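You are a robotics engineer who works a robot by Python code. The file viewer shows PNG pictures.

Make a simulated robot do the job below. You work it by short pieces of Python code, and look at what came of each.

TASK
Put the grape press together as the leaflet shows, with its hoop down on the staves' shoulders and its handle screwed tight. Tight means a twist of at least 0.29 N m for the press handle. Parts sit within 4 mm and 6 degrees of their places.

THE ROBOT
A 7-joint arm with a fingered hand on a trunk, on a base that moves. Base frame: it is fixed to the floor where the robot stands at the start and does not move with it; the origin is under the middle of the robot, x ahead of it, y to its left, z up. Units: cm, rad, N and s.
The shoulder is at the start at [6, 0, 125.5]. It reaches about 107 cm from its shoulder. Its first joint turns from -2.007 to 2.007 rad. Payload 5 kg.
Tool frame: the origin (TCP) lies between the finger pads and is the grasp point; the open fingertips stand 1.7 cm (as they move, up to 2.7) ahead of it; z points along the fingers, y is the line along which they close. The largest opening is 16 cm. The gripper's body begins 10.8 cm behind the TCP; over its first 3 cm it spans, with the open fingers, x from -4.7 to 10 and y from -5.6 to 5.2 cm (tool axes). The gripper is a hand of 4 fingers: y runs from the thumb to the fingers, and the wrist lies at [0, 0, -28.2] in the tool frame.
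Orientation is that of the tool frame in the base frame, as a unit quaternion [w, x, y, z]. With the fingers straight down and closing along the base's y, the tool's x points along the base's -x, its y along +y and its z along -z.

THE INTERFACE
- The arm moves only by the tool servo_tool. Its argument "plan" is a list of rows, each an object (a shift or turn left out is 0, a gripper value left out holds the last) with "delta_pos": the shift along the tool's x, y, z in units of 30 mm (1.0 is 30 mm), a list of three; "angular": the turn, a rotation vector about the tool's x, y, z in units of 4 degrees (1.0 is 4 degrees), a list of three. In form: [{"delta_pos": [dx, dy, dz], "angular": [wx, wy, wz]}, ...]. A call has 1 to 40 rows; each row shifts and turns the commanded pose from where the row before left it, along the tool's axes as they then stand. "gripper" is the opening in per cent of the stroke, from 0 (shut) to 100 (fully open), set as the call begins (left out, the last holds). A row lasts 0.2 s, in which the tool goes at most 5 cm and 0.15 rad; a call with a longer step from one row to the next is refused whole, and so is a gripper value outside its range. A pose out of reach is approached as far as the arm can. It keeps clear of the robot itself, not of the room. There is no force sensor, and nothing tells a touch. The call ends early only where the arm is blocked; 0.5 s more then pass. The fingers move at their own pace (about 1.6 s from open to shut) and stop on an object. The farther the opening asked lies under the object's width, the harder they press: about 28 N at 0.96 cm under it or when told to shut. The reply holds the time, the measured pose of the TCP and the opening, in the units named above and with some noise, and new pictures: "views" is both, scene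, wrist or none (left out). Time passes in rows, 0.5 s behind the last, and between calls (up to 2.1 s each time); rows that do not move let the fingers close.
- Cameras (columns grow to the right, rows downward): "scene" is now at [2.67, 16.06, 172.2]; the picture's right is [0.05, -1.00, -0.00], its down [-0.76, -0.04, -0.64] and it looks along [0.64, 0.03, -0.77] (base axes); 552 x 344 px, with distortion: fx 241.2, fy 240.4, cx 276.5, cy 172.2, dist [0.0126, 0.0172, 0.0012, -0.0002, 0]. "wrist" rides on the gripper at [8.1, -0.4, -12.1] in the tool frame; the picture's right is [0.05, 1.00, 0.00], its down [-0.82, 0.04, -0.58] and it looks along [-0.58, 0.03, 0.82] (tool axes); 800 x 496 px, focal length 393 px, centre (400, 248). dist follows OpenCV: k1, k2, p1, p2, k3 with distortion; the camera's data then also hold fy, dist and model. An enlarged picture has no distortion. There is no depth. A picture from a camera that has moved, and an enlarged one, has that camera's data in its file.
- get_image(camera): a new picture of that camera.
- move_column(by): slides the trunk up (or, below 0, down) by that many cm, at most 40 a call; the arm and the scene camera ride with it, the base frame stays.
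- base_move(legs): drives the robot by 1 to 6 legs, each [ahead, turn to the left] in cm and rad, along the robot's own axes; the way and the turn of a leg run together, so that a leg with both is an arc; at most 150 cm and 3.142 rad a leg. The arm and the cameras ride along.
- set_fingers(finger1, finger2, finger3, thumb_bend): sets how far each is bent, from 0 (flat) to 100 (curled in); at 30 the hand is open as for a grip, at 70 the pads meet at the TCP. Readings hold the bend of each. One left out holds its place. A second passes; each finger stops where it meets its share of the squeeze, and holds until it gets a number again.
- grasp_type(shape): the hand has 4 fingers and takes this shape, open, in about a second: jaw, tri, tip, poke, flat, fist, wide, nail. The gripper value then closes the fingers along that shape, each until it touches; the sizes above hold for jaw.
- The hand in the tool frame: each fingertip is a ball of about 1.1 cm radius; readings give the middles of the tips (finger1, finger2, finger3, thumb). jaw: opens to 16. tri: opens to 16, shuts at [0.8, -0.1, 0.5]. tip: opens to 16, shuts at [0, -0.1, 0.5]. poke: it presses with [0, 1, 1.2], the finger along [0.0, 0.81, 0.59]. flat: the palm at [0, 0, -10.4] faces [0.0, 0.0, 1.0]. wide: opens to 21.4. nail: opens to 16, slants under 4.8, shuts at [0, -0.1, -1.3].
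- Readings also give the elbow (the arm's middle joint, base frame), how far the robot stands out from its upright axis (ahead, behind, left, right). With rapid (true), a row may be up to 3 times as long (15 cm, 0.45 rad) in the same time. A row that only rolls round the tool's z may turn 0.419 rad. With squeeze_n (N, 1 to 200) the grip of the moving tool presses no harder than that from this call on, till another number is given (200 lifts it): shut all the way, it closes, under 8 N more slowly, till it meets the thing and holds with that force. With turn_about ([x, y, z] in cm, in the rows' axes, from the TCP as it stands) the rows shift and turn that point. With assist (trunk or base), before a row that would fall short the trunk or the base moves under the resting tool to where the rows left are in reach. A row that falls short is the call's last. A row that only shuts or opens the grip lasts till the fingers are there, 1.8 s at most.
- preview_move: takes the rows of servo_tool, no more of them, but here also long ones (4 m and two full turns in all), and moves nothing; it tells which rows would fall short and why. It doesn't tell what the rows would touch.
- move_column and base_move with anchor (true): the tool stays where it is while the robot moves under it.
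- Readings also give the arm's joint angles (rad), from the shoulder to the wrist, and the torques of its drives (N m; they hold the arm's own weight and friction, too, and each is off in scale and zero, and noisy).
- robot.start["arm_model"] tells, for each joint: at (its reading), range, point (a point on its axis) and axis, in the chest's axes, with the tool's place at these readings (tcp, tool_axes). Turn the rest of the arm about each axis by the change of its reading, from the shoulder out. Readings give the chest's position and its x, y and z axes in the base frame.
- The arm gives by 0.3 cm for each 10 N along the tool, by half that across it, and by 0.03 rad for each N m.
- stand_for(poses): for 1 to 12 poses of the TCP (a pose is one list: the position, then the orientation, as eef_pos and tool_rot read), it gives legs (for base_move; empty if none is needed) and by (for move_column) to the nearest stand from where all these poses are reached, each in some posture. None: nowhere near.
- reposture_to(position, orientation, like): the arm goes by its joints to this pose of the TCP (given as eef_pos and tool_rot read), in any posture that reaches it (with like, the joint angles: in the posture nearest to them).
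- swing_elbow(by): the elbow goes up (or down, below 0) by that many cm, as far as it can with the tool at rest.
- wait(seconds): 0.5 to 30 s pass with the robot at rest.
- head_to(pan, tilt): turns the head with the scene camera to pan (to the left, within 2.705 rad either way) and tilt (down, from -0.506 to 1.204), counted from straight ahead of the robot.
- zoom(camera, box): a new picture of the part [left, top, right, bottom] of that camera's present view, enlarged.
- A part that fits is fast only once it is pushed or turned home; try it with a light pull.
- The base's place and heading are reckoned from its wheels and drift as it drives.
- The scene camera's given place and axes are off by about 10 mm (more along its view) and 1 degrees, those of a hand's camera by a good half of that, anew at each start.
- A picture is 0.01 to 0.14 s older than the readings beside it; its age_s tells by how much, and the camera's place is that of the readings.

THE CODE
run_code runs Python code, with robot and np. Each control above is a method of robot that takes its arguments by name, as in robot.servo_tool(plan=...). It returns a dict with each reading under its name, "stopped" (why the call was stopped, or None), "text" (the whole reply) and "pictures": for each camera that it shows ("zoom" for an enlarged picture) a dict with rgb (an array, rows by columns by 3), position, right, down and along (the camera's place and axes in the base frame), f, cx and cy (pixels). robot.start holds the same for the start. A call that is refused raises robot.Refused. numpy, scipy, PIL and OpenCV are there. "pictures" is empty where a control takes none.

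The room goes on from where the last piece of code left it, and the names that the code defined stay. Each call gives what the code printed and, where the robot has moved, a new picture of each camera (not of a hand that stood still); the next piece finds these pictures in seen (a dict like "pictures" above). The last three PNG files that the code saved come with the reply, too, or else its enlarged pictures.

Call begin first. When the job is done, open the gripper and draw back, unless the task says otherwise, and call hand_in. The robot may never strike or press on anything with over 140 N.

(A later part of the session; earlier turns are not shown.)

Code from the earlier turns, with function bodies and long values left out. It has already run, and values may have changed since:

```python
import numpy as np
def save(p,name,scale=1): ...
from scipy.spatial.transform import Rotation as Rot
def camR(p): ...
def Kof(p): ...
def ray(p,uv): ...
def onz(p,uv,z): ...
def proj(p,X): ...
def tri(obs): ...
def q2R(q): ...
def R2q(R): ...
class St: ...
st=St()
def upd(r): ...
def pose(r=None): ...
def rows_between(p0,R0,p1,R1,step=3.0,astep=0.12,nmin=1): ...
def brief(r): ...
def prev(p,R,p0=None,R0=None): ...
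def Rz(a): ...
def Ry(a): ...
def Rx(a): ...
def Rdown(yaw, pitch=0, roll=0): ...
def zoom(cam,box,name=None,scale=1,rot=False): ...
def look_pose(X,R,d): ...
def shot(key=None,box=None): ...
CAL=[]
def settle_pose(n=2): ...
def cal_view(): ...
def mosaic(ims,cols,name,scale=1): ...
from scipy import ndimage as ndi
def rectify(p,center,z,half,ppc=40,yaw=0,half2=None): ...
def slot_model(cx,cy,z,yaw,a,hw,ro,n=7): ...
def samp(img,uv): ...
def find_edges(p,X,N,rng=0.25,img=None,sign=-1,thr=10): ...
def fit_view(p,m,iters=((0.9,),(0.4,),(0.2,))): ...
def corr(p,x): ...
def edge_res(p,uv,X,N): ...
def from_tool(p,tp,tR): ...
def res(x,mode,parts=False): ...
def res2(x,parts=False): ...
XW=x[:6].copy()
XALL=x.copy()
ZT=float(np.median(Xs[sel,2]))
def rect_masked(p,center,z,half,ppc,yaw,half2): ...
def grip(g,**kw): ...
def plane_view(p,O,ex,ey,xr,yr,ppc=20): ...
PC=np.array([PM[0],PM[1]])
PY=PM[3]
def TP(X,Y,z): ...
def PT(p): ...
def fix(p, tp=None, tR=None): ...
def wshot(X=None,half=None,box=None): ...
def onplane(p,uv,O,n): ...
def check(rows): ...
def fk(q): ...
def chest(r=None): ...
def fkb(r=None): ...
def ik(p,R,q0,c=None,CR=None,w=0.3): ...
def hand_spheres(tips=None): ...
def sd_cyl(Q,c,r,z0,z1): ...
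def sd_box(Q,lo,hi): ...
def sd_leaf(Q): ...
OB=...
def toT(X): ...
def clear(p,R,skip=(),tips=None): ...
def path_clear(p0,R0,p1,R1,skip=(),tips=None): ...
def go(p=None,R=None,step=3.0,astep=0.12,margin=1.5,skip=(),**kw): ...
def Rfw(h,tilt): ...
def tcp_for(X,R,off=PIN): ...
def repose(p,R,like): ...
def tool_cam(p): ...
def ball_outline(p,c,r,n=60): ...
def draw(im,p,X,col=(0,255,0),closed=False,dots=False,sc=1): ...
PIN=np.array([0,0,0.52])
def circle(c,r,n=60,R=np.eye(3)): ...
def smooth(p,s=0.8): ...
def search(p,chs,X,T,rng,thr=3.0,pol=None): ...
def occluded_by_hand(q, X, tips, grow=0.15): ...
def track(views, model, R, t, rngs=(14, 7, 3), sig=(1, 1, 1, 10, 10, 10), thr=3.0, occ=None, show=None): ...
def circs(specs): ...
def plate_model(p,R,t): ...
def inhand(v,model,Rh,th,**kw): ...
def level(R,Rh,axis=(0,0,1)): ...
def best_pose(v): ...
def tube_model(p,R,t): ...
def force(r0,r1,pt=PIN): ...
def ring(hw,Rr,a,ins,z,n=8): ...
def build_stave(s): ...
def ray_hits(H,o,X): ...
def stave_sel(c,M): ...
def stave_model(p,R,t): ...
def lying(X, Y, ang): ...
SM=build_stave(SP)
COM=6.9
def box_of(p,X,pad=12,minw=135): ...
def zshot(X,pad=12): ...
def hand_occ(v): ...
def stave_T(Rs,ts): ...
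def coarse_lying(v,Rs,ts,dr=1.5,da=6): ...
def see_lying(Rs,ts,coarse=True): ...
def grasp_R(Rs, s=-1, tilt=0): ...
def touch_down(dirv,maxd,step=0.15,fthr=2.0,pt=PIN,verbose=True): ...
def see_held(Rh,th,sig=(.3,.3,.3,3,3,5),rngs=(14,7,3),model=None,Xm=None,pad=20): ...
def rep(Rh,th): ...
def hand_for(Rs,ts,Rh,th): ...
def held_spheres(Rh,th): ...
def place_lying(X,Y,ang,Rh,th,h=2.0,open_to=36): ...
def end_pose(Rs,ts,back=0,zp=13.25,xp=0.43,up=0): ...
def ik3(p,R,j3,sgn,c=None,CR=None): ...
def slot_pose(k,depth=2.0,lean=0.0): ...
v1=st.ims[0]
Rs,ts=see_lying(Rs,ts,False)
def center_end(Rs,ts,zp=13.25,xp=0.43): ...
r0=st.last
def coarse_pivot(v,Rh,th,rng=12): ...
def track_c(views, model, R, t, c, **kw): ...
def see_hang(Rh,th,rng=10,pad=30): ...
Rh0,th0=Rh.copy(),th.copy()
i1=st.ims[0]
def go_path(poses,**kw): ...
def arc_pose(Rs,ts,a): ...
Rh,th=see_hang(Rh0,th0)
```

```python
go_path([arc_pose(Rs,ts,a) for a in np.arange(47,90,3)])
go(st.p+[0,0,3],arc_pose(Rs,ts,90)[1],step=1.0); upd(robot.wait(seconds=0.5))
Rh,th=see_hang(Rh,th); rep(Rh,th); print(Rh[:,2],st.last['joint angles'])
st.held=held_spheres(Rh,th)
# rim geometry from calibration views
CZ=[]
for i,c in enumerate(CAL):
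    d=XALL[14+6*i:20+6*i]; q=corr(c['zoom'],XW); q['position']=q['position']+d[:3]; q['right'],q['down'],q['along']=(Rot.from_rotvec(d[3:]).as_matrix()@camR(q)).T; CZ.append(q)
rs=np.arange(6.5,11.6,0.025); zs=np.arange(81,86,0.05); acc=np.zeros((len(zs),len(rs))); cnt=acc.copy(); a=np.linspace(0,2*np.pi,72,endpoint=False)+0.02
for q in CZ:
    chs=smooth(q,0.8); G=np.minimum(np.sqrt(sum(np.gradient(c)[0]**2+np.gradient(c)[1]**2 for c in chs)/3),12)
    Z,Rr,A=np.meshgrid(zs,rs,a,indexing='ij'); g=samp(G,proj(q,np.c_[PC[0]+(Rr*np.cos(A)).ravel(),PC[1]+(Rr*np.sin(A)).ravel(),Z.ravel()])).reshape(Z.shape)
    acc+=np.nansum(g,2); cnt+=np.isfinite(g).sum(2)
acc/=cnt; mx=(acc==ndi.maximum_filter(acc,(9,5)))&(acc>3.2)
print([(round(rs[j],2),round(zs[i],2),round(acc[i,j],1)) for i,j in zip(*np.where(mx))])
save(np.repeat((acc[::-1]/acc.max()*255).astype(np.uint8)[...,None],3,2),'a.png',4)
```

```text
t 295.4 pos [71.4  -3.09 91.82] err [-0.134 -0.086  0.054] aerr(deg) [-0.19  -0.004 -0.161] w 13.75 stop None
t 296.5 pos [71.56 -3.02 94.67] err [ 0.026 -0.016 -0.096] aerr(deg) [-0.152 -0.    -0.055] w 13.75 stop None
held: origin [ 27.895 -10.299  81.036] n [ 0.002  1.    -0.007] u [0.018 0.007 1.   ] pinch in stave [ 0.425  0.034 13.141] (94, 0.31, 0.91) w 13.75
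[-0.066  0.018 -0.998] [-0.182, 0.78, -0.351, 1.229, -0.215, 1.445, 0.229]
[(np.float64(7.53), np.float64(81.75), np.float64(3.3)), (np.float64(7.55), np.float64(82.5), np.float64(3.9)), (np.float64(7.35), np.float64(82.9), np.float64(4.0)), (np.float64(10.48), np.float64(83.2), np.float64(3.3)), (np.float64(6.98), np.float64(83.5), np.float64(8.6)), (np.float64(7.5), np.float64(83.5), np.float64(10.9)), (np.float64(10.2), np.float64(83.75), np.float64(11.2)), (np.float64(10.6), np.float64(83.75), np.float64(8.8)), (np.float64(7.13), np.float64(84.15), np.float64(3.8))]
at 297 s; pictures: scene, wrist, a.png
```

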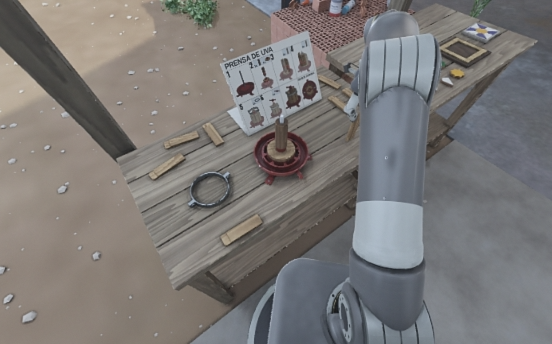

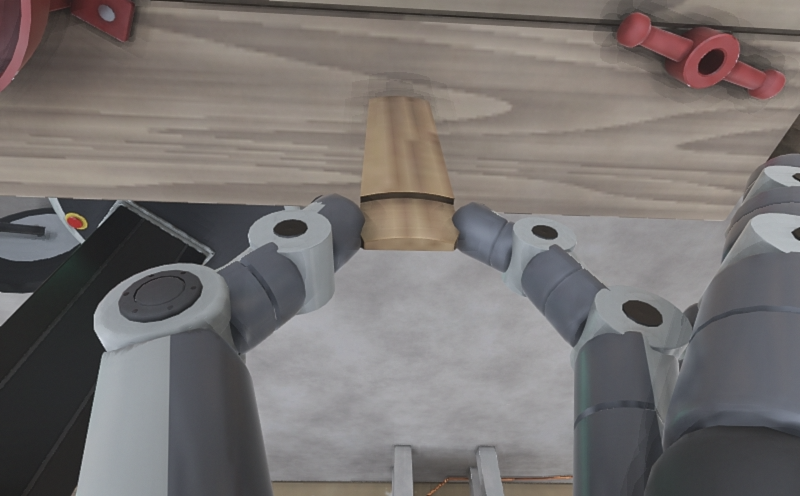

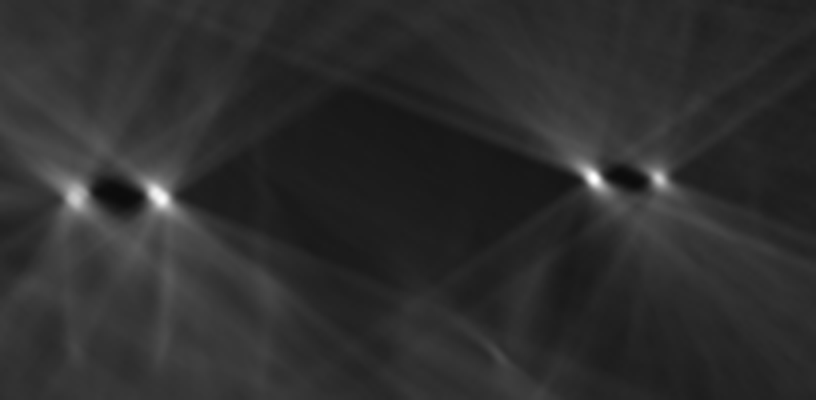

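```python
ZS=83.52
def press_pts():
    X,N=slot_model(0,0,0,0,5.44,1.955,6.95); T=np.cross(N,[0,0,1.])
    X2,T2=circs([(7.5,0,120),(10.2,0.23,100),(10.6,0.23,100)]); return np.vstack([X,X2]),np.vstack([T,T2])
PX_,PT_=press_pts()
def cyl_H(r,z0,z1,n=24):
    a=np.linspace(0,2*np.pi,n,endpoint=False); return np.vstack([np.c_[np.cos(a),np.sin(a),0*a,0*a-r],[[0,0,1,-z1],[0,0,-1,z0]]])
def box_H(lo,hi): return np.vstack([np.c_[np.eye(3),-np.array(hi,float)],np.c_[-np.eye(3),np.array(lo,float)]])
INS=[]
def press_model(p,R,t):
    c=R.T@(p['position']-t); ok=np.ones(len(PX_),bool)
    for H in (cyl_H(5.45,-0.1,1.9),cyl_H(2.4,0,18.6)): ok&=~ray_hits(H,c,PX_)
    for k in INS:
        Q=Rz(45*k); ok&=~ray_hits(box_H([5.1,-2.2,-1],[7.2,2.2,13]),Q.T@c,PX_@Q)
    return PX_[ok],PT_[ok]
def press_world(): return Rz(PY-90),np.r_[PC,ZS]
def see_press(Rh=None,th=None,v=None,sig=(.15,.15,.15,.2,.2,.3),rngs=(8,4,3)):
    Rp,tp=press_world()
    if v is None: v=zshot(np.vstack([circle(tp,10.8)]),5)
    bp,bR=best_pose(v); q=tool_cam(v['raw']); tips=st.last['fingertips']
    def occ(p,X):
        o=occluded_by_hand(p,X,tips,0.3)
        if Rh is not None: o|=ray_hits(box_H([-0.15,-2.05,-0.15],[1.55,2.05,14.4]),Rh.T@(p['position']-th),(X-th)@Rh)
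        return o
    R2,t2=track([q],press_model,bR.T@Rp,bR.T@(tp-bp),sig=sig,rngs=rngs,occ=occ); st.pv=v
    return R2,t2    # press in tool frame
def slot_rel(k,Rh,th,Rp,tp):
    Q=Rp@Rz(45*k); pos=Q.T@(th+Rh@[0.7,0,0]-tp)-[6.19,0,0]; rv=np.degrees(Rot.from_matrix(Q.T@Rh).as_rotvec()); return pos,rv
def slot_target(k,h,lean=0.0,dr=0.0):
    # stave pose in press frame: foot centre h above the mouth
    Q=Rz(45*k); Rs=Q@Ry(lean); return Rs,Q@[6.19+dr,0,h]-Rs@[0.7,0,0]
def slot_hand(k,h,lean,Rh,th,dr=0.0):
    Rs,ts=slot_target(k,h,lean,dr); Rp,tp=press_world(); return hand_for(Rp@Rs,tp+Rp@ts,Rh,th)
def measure(k,Rh,th,rng=3):
    upd(robot.wait(seconds=0.5))
    Rh,th=see_hang(Rh,th,rng); i1=st.ims[0]; f1=st.fitq
    Rp,tp=see_press(Rh,th); pos,rv=slot_rel(k,Rh,th,Rp,tp); st.two=[i1,st.ims[0]]
    print('  foot rel slot',pos,'ang',rv,f1,st.fitq); return Rh,th,Rp,tp,pos,rv
K=2
p,R=slot_hand(K,20.5,0,Rh,th,2.0); go(np.r_[st.p[:2],p[2]],step=3); go(p,R)
go(*slot_hand(K,3,0,Rh,th,2.0),margin=0.5)
go(*slot_hand(K,1.0,0,Rh,th,0.4),step=1.0,margin=0.1)
Rh,th,Rp,tp,pos,rv=measure(K,Rh,th); save(st.two[0],'a.png',1.5); save(st.two[1],'b.png',1.5)
```

```text
t 299.0 pos [ 71.43  -2.95 117.78] err [-0.104  0.054  0.101] aerr(deg) [-0.152 -0.    -0.055] w 13.74 stop None
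t 301.8 pos [ 64.51  29.43 117.62] err [-0.118 -0.077 -0.059] aerr(deg) [ 0.202 -0.303 -0.174] w 13.74 stop None
t 303.5 pos [ 64.62  29.75 100.18] err [-0.008  0.243  0.001] aerr(deg) [ 0.225 -0.045 -0.076] w 13.74 stop None
t 304.6 pos [63.45 28.4  98.18] err [-0.029  0.006  0.001] aerr(deg) [-0.14  -0.071 -0.175] w 13.74 stop None
  foot rel slot [ 0.401 -0.025  1.019] ang [-0.1    0.114  0.003] (99, 0.21, 0.88) (242, 0.24, 0.99)
at 305 s; pictures: scene, wrist, a.png, b.png
```

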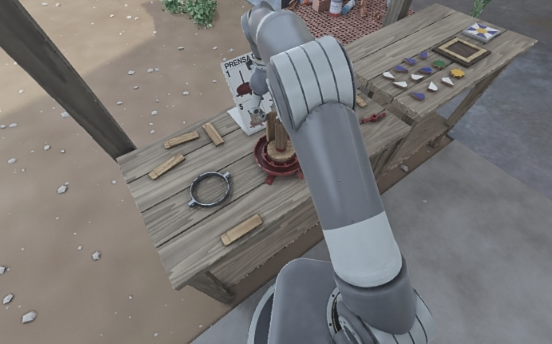

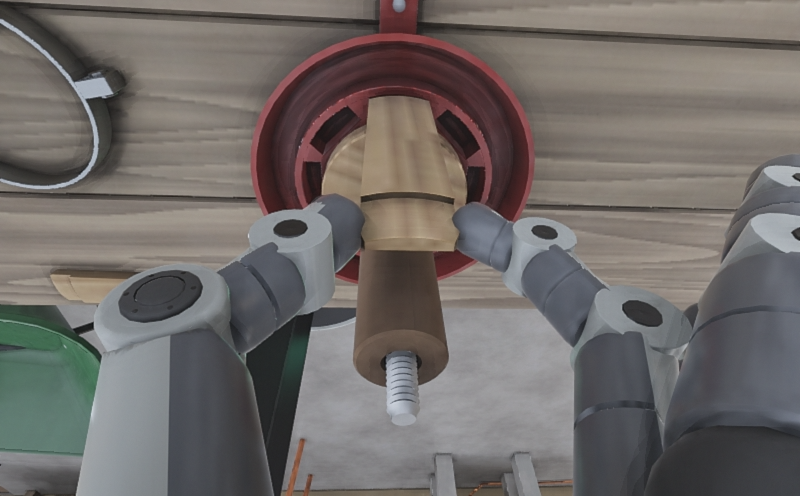

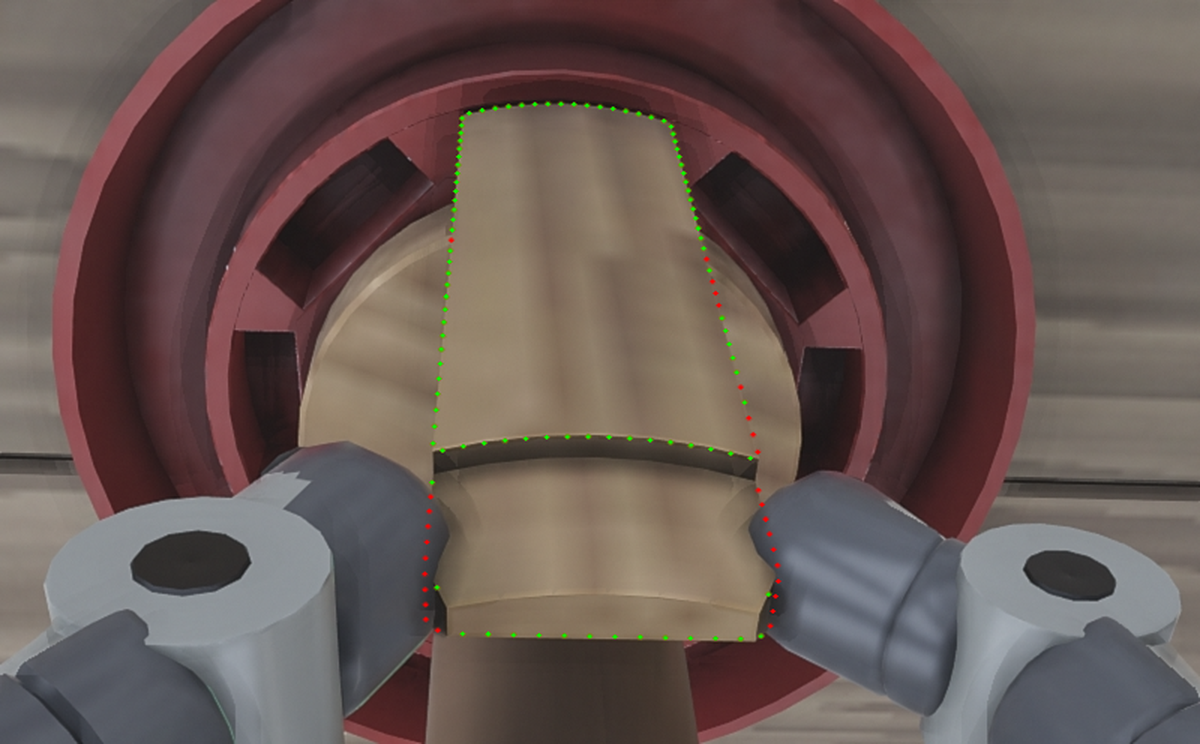

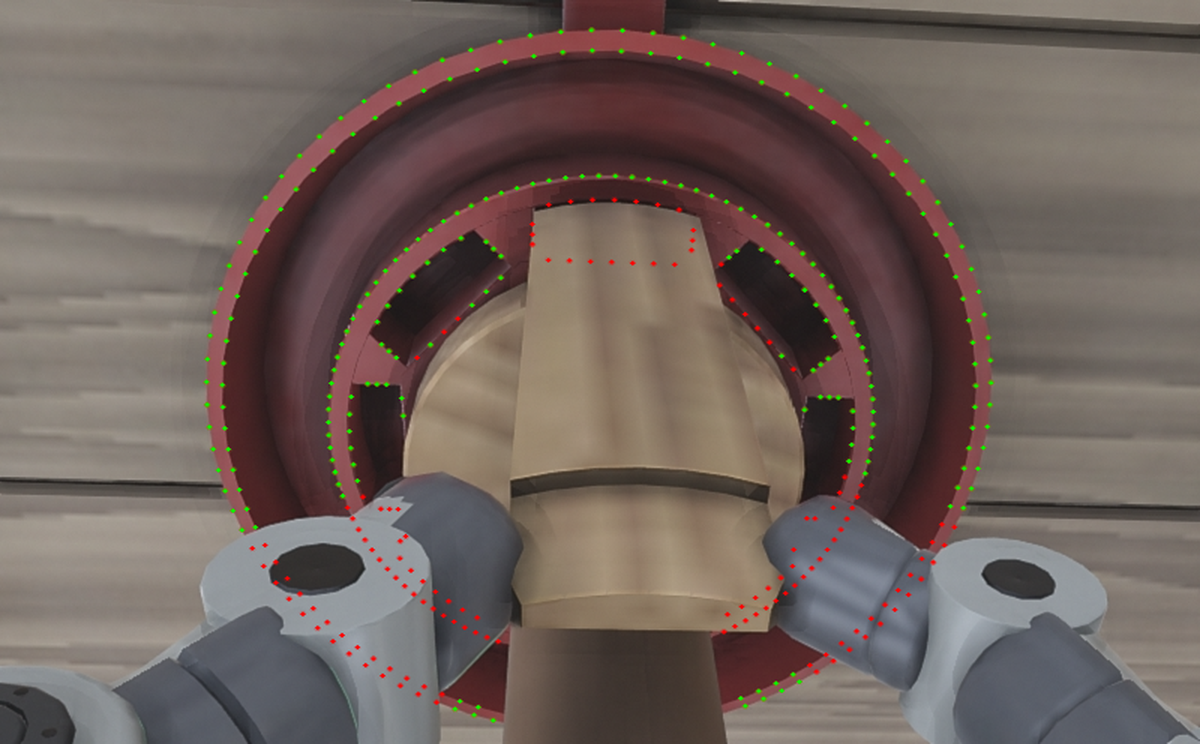

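```python
def servo_to(k,h,lean,Rh,th,Rp,tp,dr=0.0,step=0.4,hold=None):
    Rs,ts=slot_target(k,h,lean,dr); dp,dR=hand_for(Rp@Rs,tp+Rp@ts,Rh,th)   # wanted hand pose in the present tool frame
    assert np.linalg.norm(dp)<4 and Rot.from_matrix(dR).magnitude()<0.2
    return go(st.p+st.R@dp,st.R@dR,step=step,astep=0.03,quiet=True,margin=-9)
FOOT=lambda Rh,th:th+Rh@[0.7,0,0]
servo_to(K,0.3,0,Rh,th,Rp,tp); Rh,th,Rp,tp,pos,rv=measure(K,Rh,th,1)
if abs(pos[:2]).max()>0.04: servo_to(K,0.15,0,Rh,th,Rp,tp); Rh,th,Rp,tp,pos,rv=measure(K,Rh,th,1)
r0=st.last
for i in range(8):
    go(st.p+[0,0,-0.3],step=0.3,quiet=True,margin=-9); upd(robot.wait(seconds=0.5)); F=force(r0,st.last,FOOT(Rh,th))
    Rp,tp=see_press(Rh,th); pos,rv=slot_rel(K,Rh,th,Rp,tp); print(pos,rv,'F',F,st.fitq)
    if F[2]>3: break
save(st.ims[0],'a.png',1.5)
```

```text
foot rel slot [ 0.006 -0.043  0.3  ] ang [-0.072  0.184  0.006] (100, 0.24, 0.92) (246, 0.22, 0.98)
  foot rel slot [0.    0.077 0.145] ang [ 0.325 -0.035 -0.042] (97, 0.2, 0.94) (243, 0.23, 0.98)
[ 0.011  0.076 -0.094] [ 0.315 -0.014 -0.078] F [ 0.029 -0.114 -1.336] (240, 0.23, 0.97)
[ 0.028  0.08  -0.432] [ 0.294 -0.002 -0.061] F [-0.048 -0.278 -1.268] (238, 0.22, 0.98)
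[ 0.038  0.051 -0.727] [ 0.367 -0.013 -0.059] F [ 0.065 -0.176 -0.876] (242, 0.2, 0.98)
[-0.002 -0.023 -1.064] [ 0.329 -0.016 -0.05 ] F [ 0.109 -0.121 -1.579] (238, 0.19, 0.98)
[-0.022  0.014 -1.336] [ 0.338 -0.03  -0.046] F [ 0.119 -0.023 -0.862] (237, 0.22, 0.97)
[ 0.004  0.021 -1.643] [ 0.314 -0.018 -0.062] F [ 0.091 -0.169 -1.551] (236, 0.24, 0.97)
[ 0.041  0.037 -1.826] [ 0.28  -0.097 -0.078] F [0.055 0.195 1.527] (240, 0.23, 0.98)
[ 0.085  0.052 -1.863] [ 0.269 -0.167 -0.084] F [-0.196  0.057  5.683] (243, 0.23, 0.98)
at 316 s; pictures: scene, wrist, a.png
```

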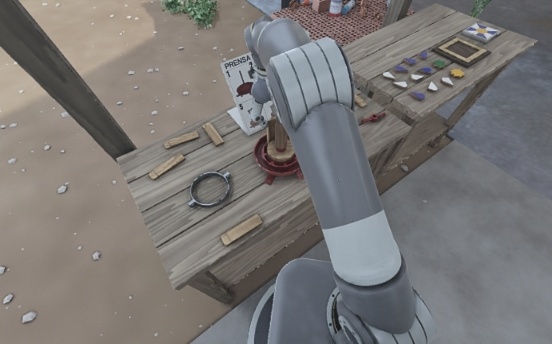

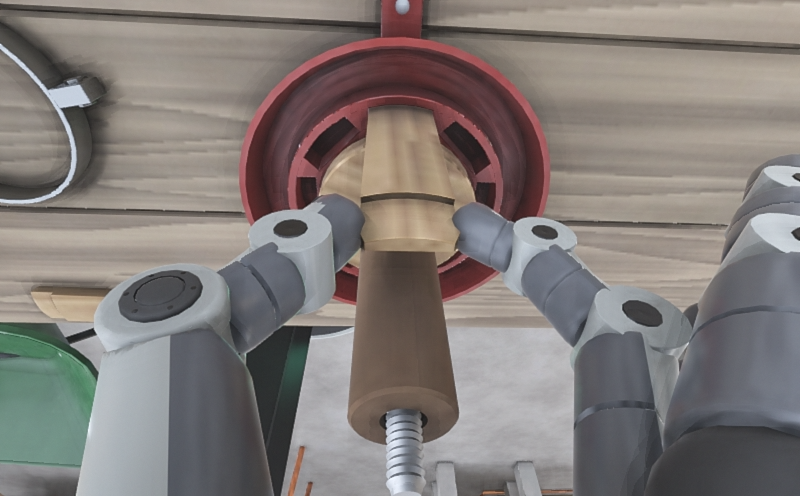

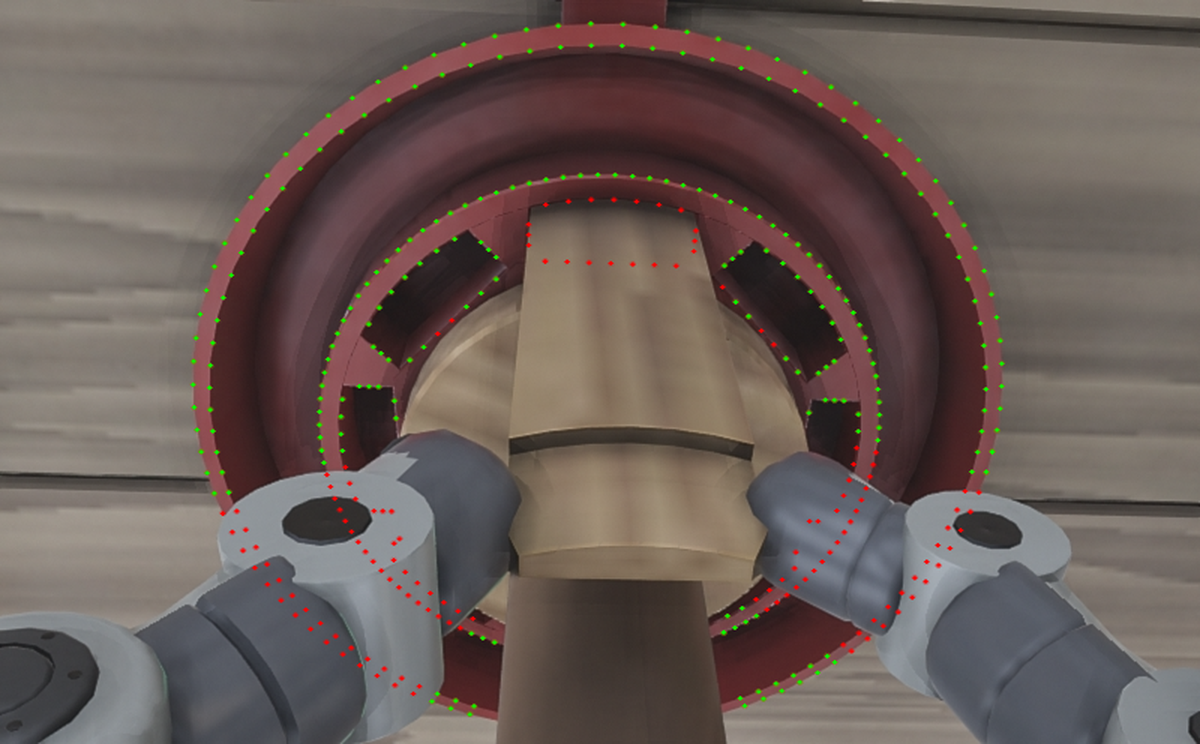

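```python
st.zmin=-1
def stave_model(p,R,t):
    ok=stave_sel(R.T@(p['position']-t),SM)&(SM['X'][:,2]>st.zmin); return SM['X'][ok],SM['T'][ok]
st.zmin=2.4
def state(tag=''):
    global Rh,th,Rp,tp
    upd(robot.wait(seconds=0.5)); F=force(r0,st.last,FOOT(Rh,th))
    Rh,th=see_hang(Rh,th,0); Rp,tp=see_press(Rh,th); pos,rv=slot_rel(K,Rh,th,Rp,tp); print(tag,pos,rv,'F',F,'pin',Rh.T@(PIN-th))
    return pos,rv,F
state()
for i in range(3):
    go(st.p+[0,0,-0.2],quiet=True,margin=-9); pos,rv,F=state('push')
    if F[2]>13: break
n=i+1
go(st.p+[0,0,0.2*n+0.3],quiet=True,margin=-9); state('back')
for i in range(3):
    go(st.p+[0,0,0.2],quiet=True,margin=-9); pos,rv,F=state('pull')
    if F[2]<-4: break
```

```text
[ 0.032  0.014 -1.849] [ 0.103 -0.019 -0.064] F [-0.173 -0.067  5.674] pin [ 0.397  0.049 13.075]
push [ 0.043  0.014 -1.858] [ 0.165  0.094 -0.063] F [-0.309 -0.043  9.939] pin [ 0.403  0.05  13.047]
push [ 0.038  0.01  -1.871] [ 0.045 -0.14  -0.016] F [-0.38   0.234 13.534] pin [ 0.401  0.051 13.017]
back [ 0.029  0.014 -1.795] [ 0.047 -0.118 -0.467] F [ 0.069 -0.075  0.69 ] pin [ 0.374  0.042 13.042]
pull [ 0.022  0.046 -1.688] [ 0.268 -0.044 -0.426] F [-0.03  -0.182 -0.911] pin [ 0.364  0.042 13.046]
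pull [ 0.024  0.05  -1.535] [ 0.275  0.007 -0.169] F [ 0.031 -0.101 -0.904] pin [ 0.373  0.043 13.073]
pull [ 0.046  0.052 -1.386] [ 0.165 -0.056 -0.178] F [ 0.058 -0.146 -0.675] pin [ 0.385  0.041 13.088]
at 322 s; pictures: scene, wrist, 647_zoom.png, 652_zoom.png, 654_zoom.png
```

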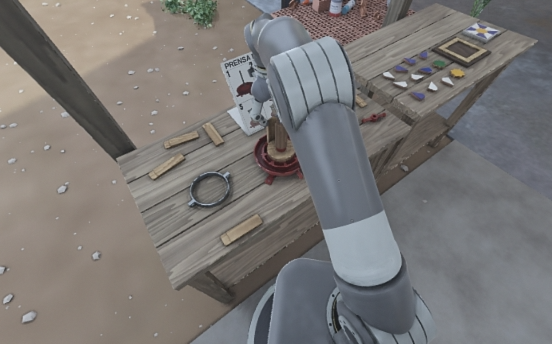

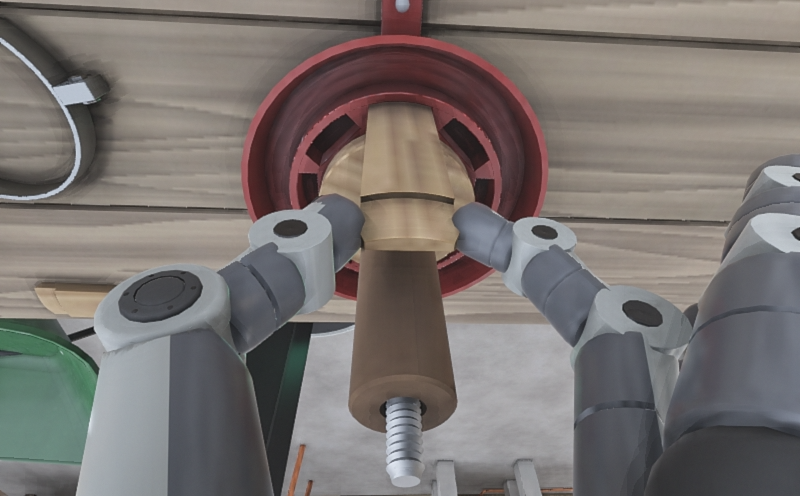

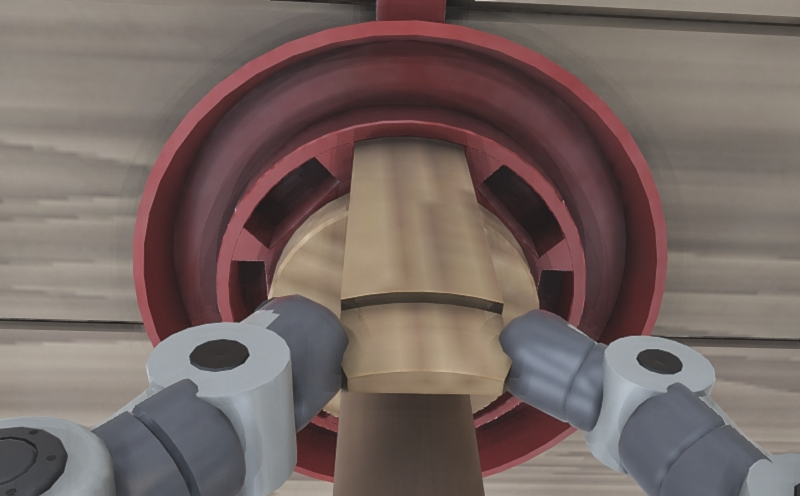

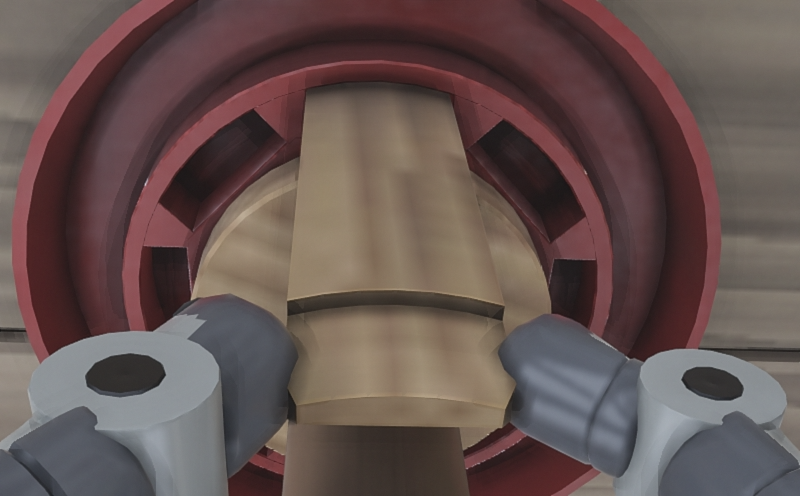

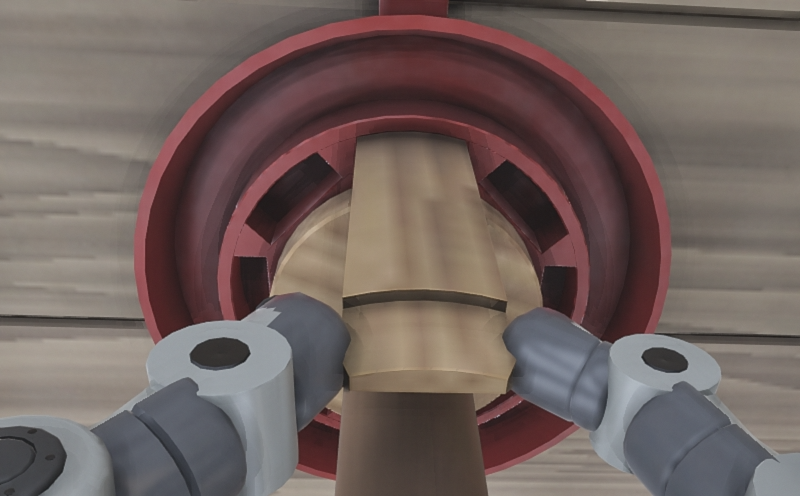

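```python
st.zmin=1.6
servo_to(K,-1.0,0,Rh,th,Rp,tp); state('d1.0')
servo_to(K,-1.0,2.0,Rh,th,Rp,tp,dr=-0.02); state('lean2')
servo_to(K,-1.0,3.5,Rh,th,Rp,tp,dr=-0.04); state('lean3.5')
go(st.p+[0,0,-0.3],quiet=True,margin=-9); state('d1.3')
go(st.p+[0,0,-0.3],quiet=True,margin=-9); state('d1.6')
save(st.v,'a.png')
```

```text
d1.0 [ 0.017  0.04  -0.948] [ 0.244 -0.321 -0.062] F [ 0.095 -0.14  -1.092] pin [ 0.383  0.044 13.093]
lean2 [ 0.039 -0.006 -0.993] [-0.14   1.716 -0.117] F [ 0.009 -0.075 -1.875] pin [ 0.379  0.043 13.074]
lean3.5 [ 0.031 -0.04  -1.037] [ 0.101  3.339 -0.147] F [ 0.068  0.008 -2.183] pin [ 0.385  0.041 13.088]
d1.3 [ 0.025 -0.039 -1.33 ] [ 0.066  3.51  -0.18 ] F [ 0.16   0.13  -2.896] pin [ 0.385  0.042 13.081]
d1.6 [ 0.007 -0.033 -1.637] [ 0.163  3.569 -0.079] F [ 0.085 -0.004 -2.897] pin [ 0.39   0.042 13.098]
at 328 s; pictures: scene, wrist, a.png
```

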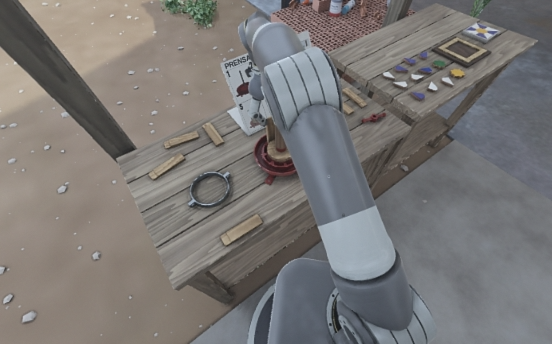

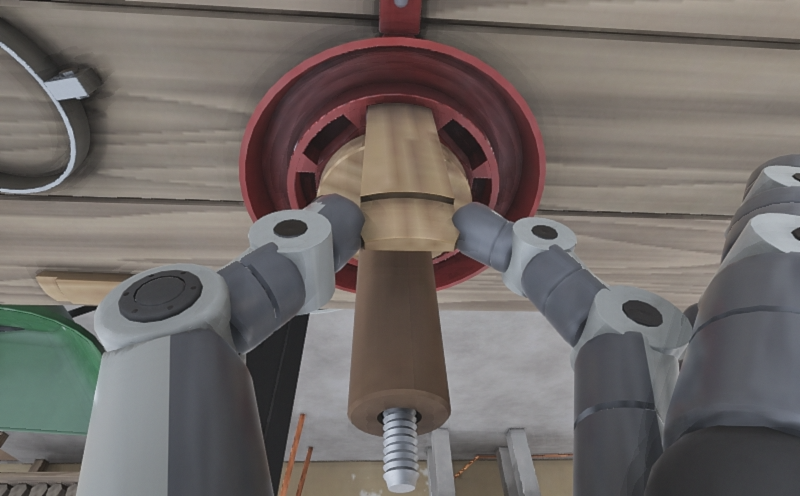

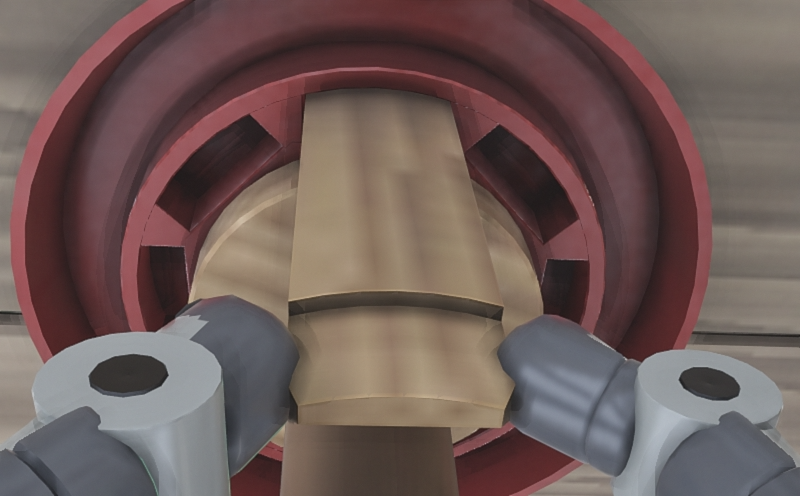

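```python
st.zmin=2.4
servo_to(K,-1.6,0,Rh,th,Rp,tp,dr=0.02); state('up')
servo_to(K,-1.88,0,Rh,th,Rp,tp,dr=0.02); state('down')
def release(b=57):
    r=upd(robot.set_fingers(finger2=b,thumb_bend=b)); st.held=np.zeros((0,4)); print('released',r['fingertips'][1],r['fingertips'][3])
def see_standing(k,Rh,th):
    upd(robot.wait(seconds=0.5)); Rp,tp=see_press(Rh,th); v=zshot(circle(np.r_[PC,90],8)) if False else None
    q=tool_cam(shot()[0]); v=wshot(box=box_of(q,SM['X']@Rh.T+th,25)); st.v=v; q=tool_cam(v['raw']); tips=st.last['fingertips']; st.zmin=2.4
    Rh,th=track_c([q],stave_model,Rh,th,[0.7,0,1.0],sig=(.05,.05,.5,2,2,1),rngs=(16,10,5,3),occ=lambda p,X:occluded_by_hand(p,X,tips))
    pos,rv=slot_rel(k,Rh,th,Rp,tp); print('standing',pos,rv,st.fitq); return Rh,th,pos,rv
release()
Rh,th,pos,rv=see_standing(K,Rh,th); save(st.ims[0],'a.png')
INS.append(K)
def sd_staves(Q):
    d=np.full(len(Q),99.)
    for k in INS: d=np.minimum(d,sd_box(Q@Rz(45*k),[5.45,-1.9,82],[6.9,1.9,95.95]))
    return d
OB['staves']=sd_staves
go(st.p+[0,0,4],step=1,margin=-9); go(st.p+[0,0,10])
```

```text
up [ 0.054 -0.04  -1.581] [-0.056 -0.429  0.002] F [-0.194  0.235 -0.963] pin [ 0.388  0.043 13.098]
down [ 0.041  0.007 -1.825] [ 0.001 -0.253  0.137] F [0.376 0.225 0.038] pin [ 0.387  0.045 13.093]
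released [0.02, 3.93, 0.57] [-0.01, -4.12, 0.43]
standing [ 0.048  0.007 -1.877] [ 0.006 -0.14  -0.048] (97, 0.23, 0.86)
t 333.6 pos [63.21 28.16 99.26] err [ 0.106 -0.018 -0.02 ] aerr(deg) [ 0.134 -0.098 -0.235] w 15.3 stop None
t 334.8 pos [ 63.13  28.17 109.37] err [ 0.026 -0.008  0.09 ] aerr(deg) [ 0.134 -0.098 -0.235] w 15.31 stop None
at 335 s; pictures: scene, wrist, a.png
```

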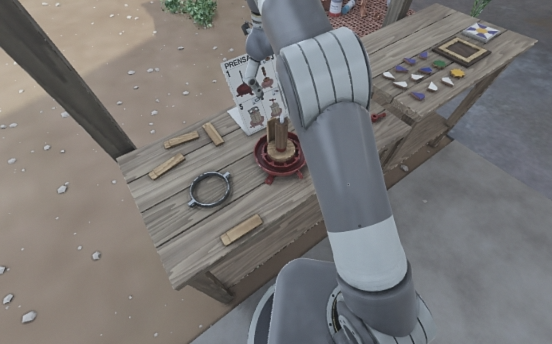

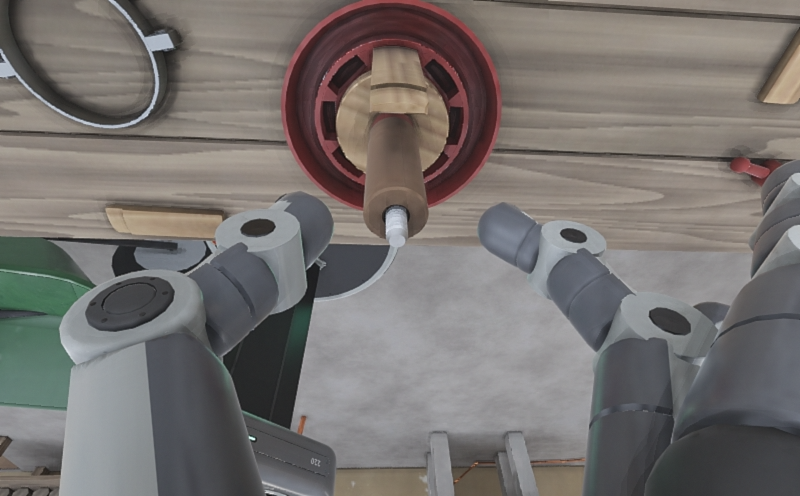

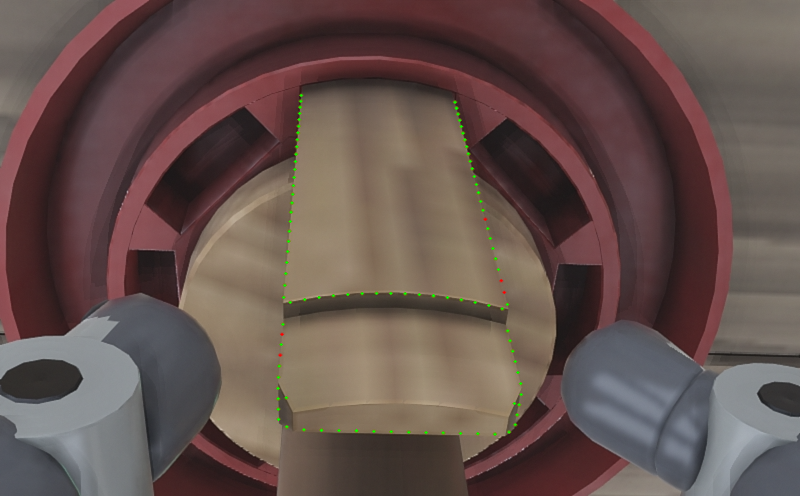

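```python
def heading(R): return np.degrees(np.arctan2(R[1,0]+R[1,2],R[0,0]+R[0,2]))
def head_y(R): return np.degrees(np.arctan2(R[1,1],R[0,1]))+90      # heading h of Rfw(h,.)
def wrap(a): return (a+180)%360-180
def interp(p0,R0,p1,R1,dyaw,n):
    # turn by dyaw about the vertical, the rest by slerp
    rv=Rot.from_matrix(R0.T@Rz(-dyaw)@R1).as_rotvec()
    return [(p0+(p1-p0)*t,Rz(dyaw*t)@R0@Rot.from_rotvec(rv*t).as_matrix()) for t in np.linspace(0,1,n+1)[1:]]
def sim_q(poses,q=None):
    q=np.array(st.last['joint angles'] if q is None else q); c,CR=chest(); out=[]
    for p,R in poses:
        pt=CR.T@(p-c);Rt=CR.T@R
        for it in range(6):
            a,b,pts,axs=fk(q); e=np.r_[pt-a,30*Rot.from_matrix(Rt@b.T).as_rotvec()]
            J=np.vstack([np.cross(axs,a-pts).T,30*axs.T]); W=np.diag([1,1,0.5,1,1,1,1.])
            q=q+W@np.linalg.solve((J@W).T@(J@W)+0.5*np.eye(7),(J@W).T@e)
        out.append(q.copy())
    return np.array(out)
def arm_clear(qs):
    c,CR=chest(); best=(99,'')
    for q in qs:
        pts=fk(q)[2]@CR.T+c; S=np.vstack([pts[3]+(pts[5]-pts[3])*t for t in np.linspace(0,1,7)]+[pts[1]+(pts[3]-pts[1])*t for t in (0.5,0.75)]); Q=toT(S)
        for n,f in OB.items(): best=min(best,(round(float((f(Q)-6.5).min()),1),n))
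    return best
def travel(p,R,turn=None,margin=1.5,step=3.0,astep=0.11,skip=()):
    p=np.array(p,float); d=wrap(head_y(R)-head_y(st.R)); opts=[d,d-360*np.sign(d)] if turn is None else [turn]; res=[]
    for dy in opts:
        tot=abs(np.radians(dy))+Rot.from_matrix(st.R.T@Rz(-dy)@R).magnitude()
        n=int(np.ceil(max(np.linalg.norm(p-st.p)/step,tot/astep,1))); ps=interp(st.p,st.R,p,R,dy,n); qs=sim_q(ps)
        res.append((abs(qs[:,6][len(qs)//2:]).max()+(0 if dy==d else 0.3),dy,ps,qs))
    res.sort(key=lambda r:r[0]); _,dy,ps,qs=res[0]
    c=min(clear(a,b,skip) for a,b in ps); ac=arm_clear(qs[::2])
    if c[0]<margin and c[0]<clear(st.p,st.R,skip)[0]-0.01 or ac[0]<2: raise RuntimeError('clearance %s %s'%(c,ac))
    if len(ps)>40:
        rows=[];a,b=st.p,st.R
        for a1,b1 in ps[2::3]+[ps[-1]]: rows+=rows_between(a,b,a1,b1,30,0.6); a,b=a1,b1
        ok,t=check(rows)
        if not ok: raise RuntimeError('preview: '+t)
    r=go_path(ps); print('  turn %.0f'%dy,'clear',c,ac,'q',r['joint angles']); return r
def grasp_lying(Rs,ts,s,tilt=0,zc=COM,force_n=10):
    R=grasp_R(Rs,s,tilt); G=ts+Rs[:,2]*zc; st.zmin=-1
    base=np.r_[G[:2]-(R@PIN)[:2],ZT]+R[:,1]*0.15
    grip(34)
    go(base+[0,0,4.0],R,margin=0.3); go(base+[0,0,2.35],R,step=0.6,margin=0.2)
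    ok,F=touch_down([0,0,-1],1.0,verbose=False); print('  touch',ok,F,st.p[2]-ZT); assert ok
    grip(0,squeeze_n=force_n); upd(robot.wait(seconds=1.0)); bp,bR=pose(); Rh,th=bR.T@Rs,bR.T@(ts-bp)
    go(st.p+[0,0,1.7],step=0.5,margin=-9,quiet=True); upd(robot.wait(seconds=0.7))
    Rh,th=see_held(Rh,th); rep(Rh,th); st.held=held_spheres(Rh,th)
    return Rh,th
def above(Rs,ts,s,tilt=0,h=13):
    R=grasp_R(Rs,s,tilt); return ts+Rs[:,2]*COM+Rs[:,2]*s*(3-0.35*tilt/5)+[0,0,h],R
upd(robot.grasp_type(shape='jaw')); grip(45); st.zmin=-1
Rs,ts=lying(-28.6,-15.8,178); p,R=above(Rs,ts,1)
travel(np.r_[p[:2],108],R); go(p,R)
Rs,ts=see_lying(Rs,ts); i1=st.ims[0]
Rh,th=grasp_lying(Rs,ts,1); mosaic([i1,st.ims[0]],2,'a.png'); print(st.last['joint angles'])
```

```text
t 341.6 pos [ 25.88  35.68 108.17] err [0.039 0.13  0.17 ] aerr(deg) [-0.105  0.046 -0.101] w 7.18 stop None
  turn 87 clear (5.55, 'spindle', 'tip2') (29.4, 'spindle') q [-1.007, -0.021, 0.056, 2.0, -0.391, 1.375, -0.059]
t 343.3 pos [25.8  35.36 90.98] err [-0.041 -0.19   0.038] aerr(deg) [-0.256 -0.012 -0.101] w 7.19 stop None
stave [-28.166 -16.267 178.112  78.013] (128, 0.22, 1.0)
t 346.4 pos [27.96 32.66 81.89] err [ 0.029 -0.128 -0.052] aerr(deg) [-0.105  0.046 -0.212] w 5.41 stop None
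t 347.5 pos [28.01 32.74 80.24] err [ 0.079 -0.048 -0.052] aerr(deg) [-0.256 -0.012 -0.212] w 5.41 stop None
  touch True [-0.022 -0.569  2.122] 2.1999999999999886
held: origin [-20.932 -16.966  79.776] n [-0.031 -0.003  1.   ] u [-0.998  0.056 -0.03 ] pinch in stave [1.748 0.395 6.99 ] (18, 0.49, 0.56) w 0.0
[-0.972, 0.4, 0.01, 2.29, -0.148, 0.527, 0.127]
at 353 s; pictures: scene, wrist, a.png
```

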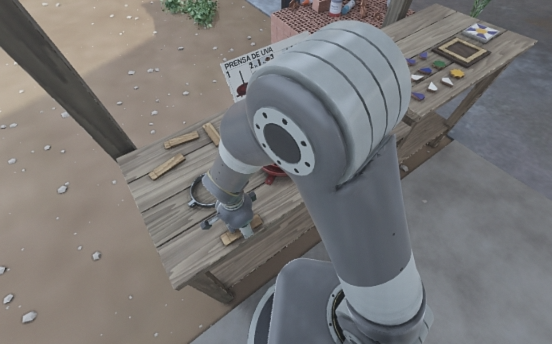

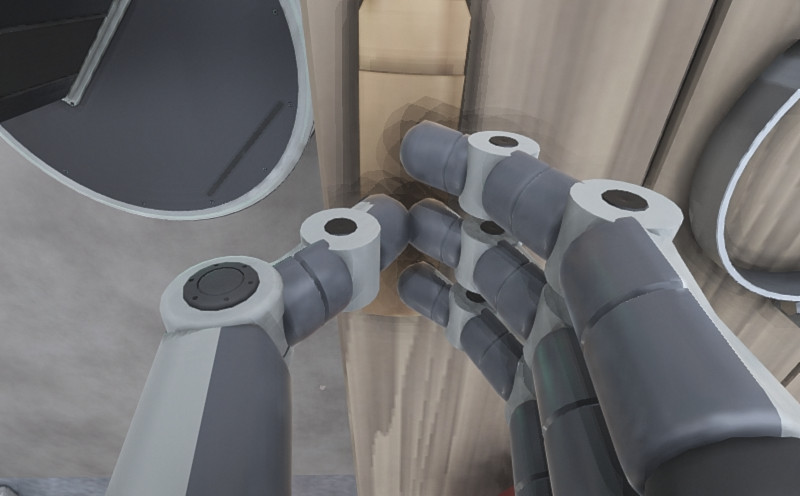

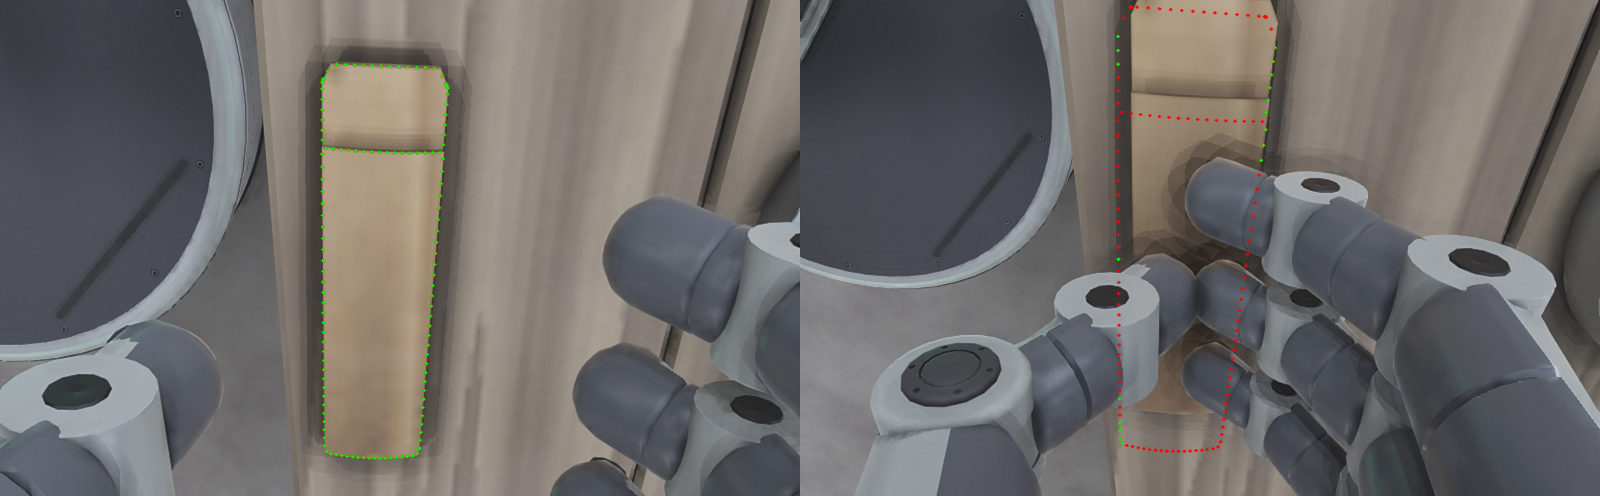

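```python
st.held=np.zeros((0,4))
def grasp_lying(Rs,ts,s,tilt=0,zc=COM,force_n=10,zt=1.68):
    R=grasp_R(Rs,s,tilt); G=ts+Rs[:,2]*zc; st.zmin=-1
    base=np.r_[G[:2]-(R@PIN)[:2],ZT]+R[:,1]*0.15
    grip(34)
    go(base+[0,0,4.0],R,margin=0.3,quiet=True); go(base+[0,0,zt+0.9],R,step=0.6,margin=0.2,quiet=True); go(base+[0,0,zt+0.55],R,margin=-9,quiet=True)
    r0=st.last; go(base+[0,0,zt],R,step=0.3,margin=-9,quiet=True)
    for i in range(4):
        F=force(r0,st.last); print('  touch',F,st.p[2]-ZT,st.last['eef_pos'][2]-ZT)
        if F[2]>2.8: break
        go(st.p+[0,0,-0.12],margin=-9,quiet=True)
    grip(0,squeeze_n=force_n); upd(robot.wait(seconds=1.0)); bp,bR=pose(); Rh,th=bR.T@Rs,bR.T@(ts-bp)
    assert st.last['width']>3.1,st.last['width']
    go(st.p+[0,0,1.7],step=0.5,margin=-9,quiet=True); upd(robot.wait(seconds=0.7))
    assert st.last['width']>3.1,st.last['width']
    Rh,th=see_held(Rh,th); rep(Rh,th); st.held=held_spheres(Rh,th)
    return Rh,th
go(st.p+[0,0,1.5],margin=-9); grip(45); go(*above(Rs,ts,1))
Rs,ts=see_lying(Rs,ts); i1=st.ims[0]
Rh,th=grasp_lying(Rs,ts,1); mosaic([i1,st.ims[0]],2,'a.png'); print(st.last['joint angles'])
```

```text
t 353.9 pos [28.   32.72 83.32] err [ 0.069 -0.068 -0.022] aerr(deg) [-0.198 -0.163 -0.108] w 0.0 stop None
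t 356.4 pos [25.91 34.99 91.08] err [0.106 0.081 0.069] aerr(deg) [-0.093 -0.209 -0.212] w 7.15 stop None
stave [-28.189 -16.188 177.712  78.055] (128, 0.12, 0.97)
  touch [-0.57   1.113  3.337] 1.6800000000000068 1.897634288400198
held: origin [-21.023 -16.473  79.571] n [-0.021 -0.021  1.   ] u [-0.999  0.03  -0.02 ] pinch in stave [1.403 0.212 6.831] (37, 0.48, 0.95) w 3.41
[-0.983, 0.414, 0.0, 2.286, -0.136, 0.515, 0.122]
at 366 s; pictures: scene, wrist, a.png
```

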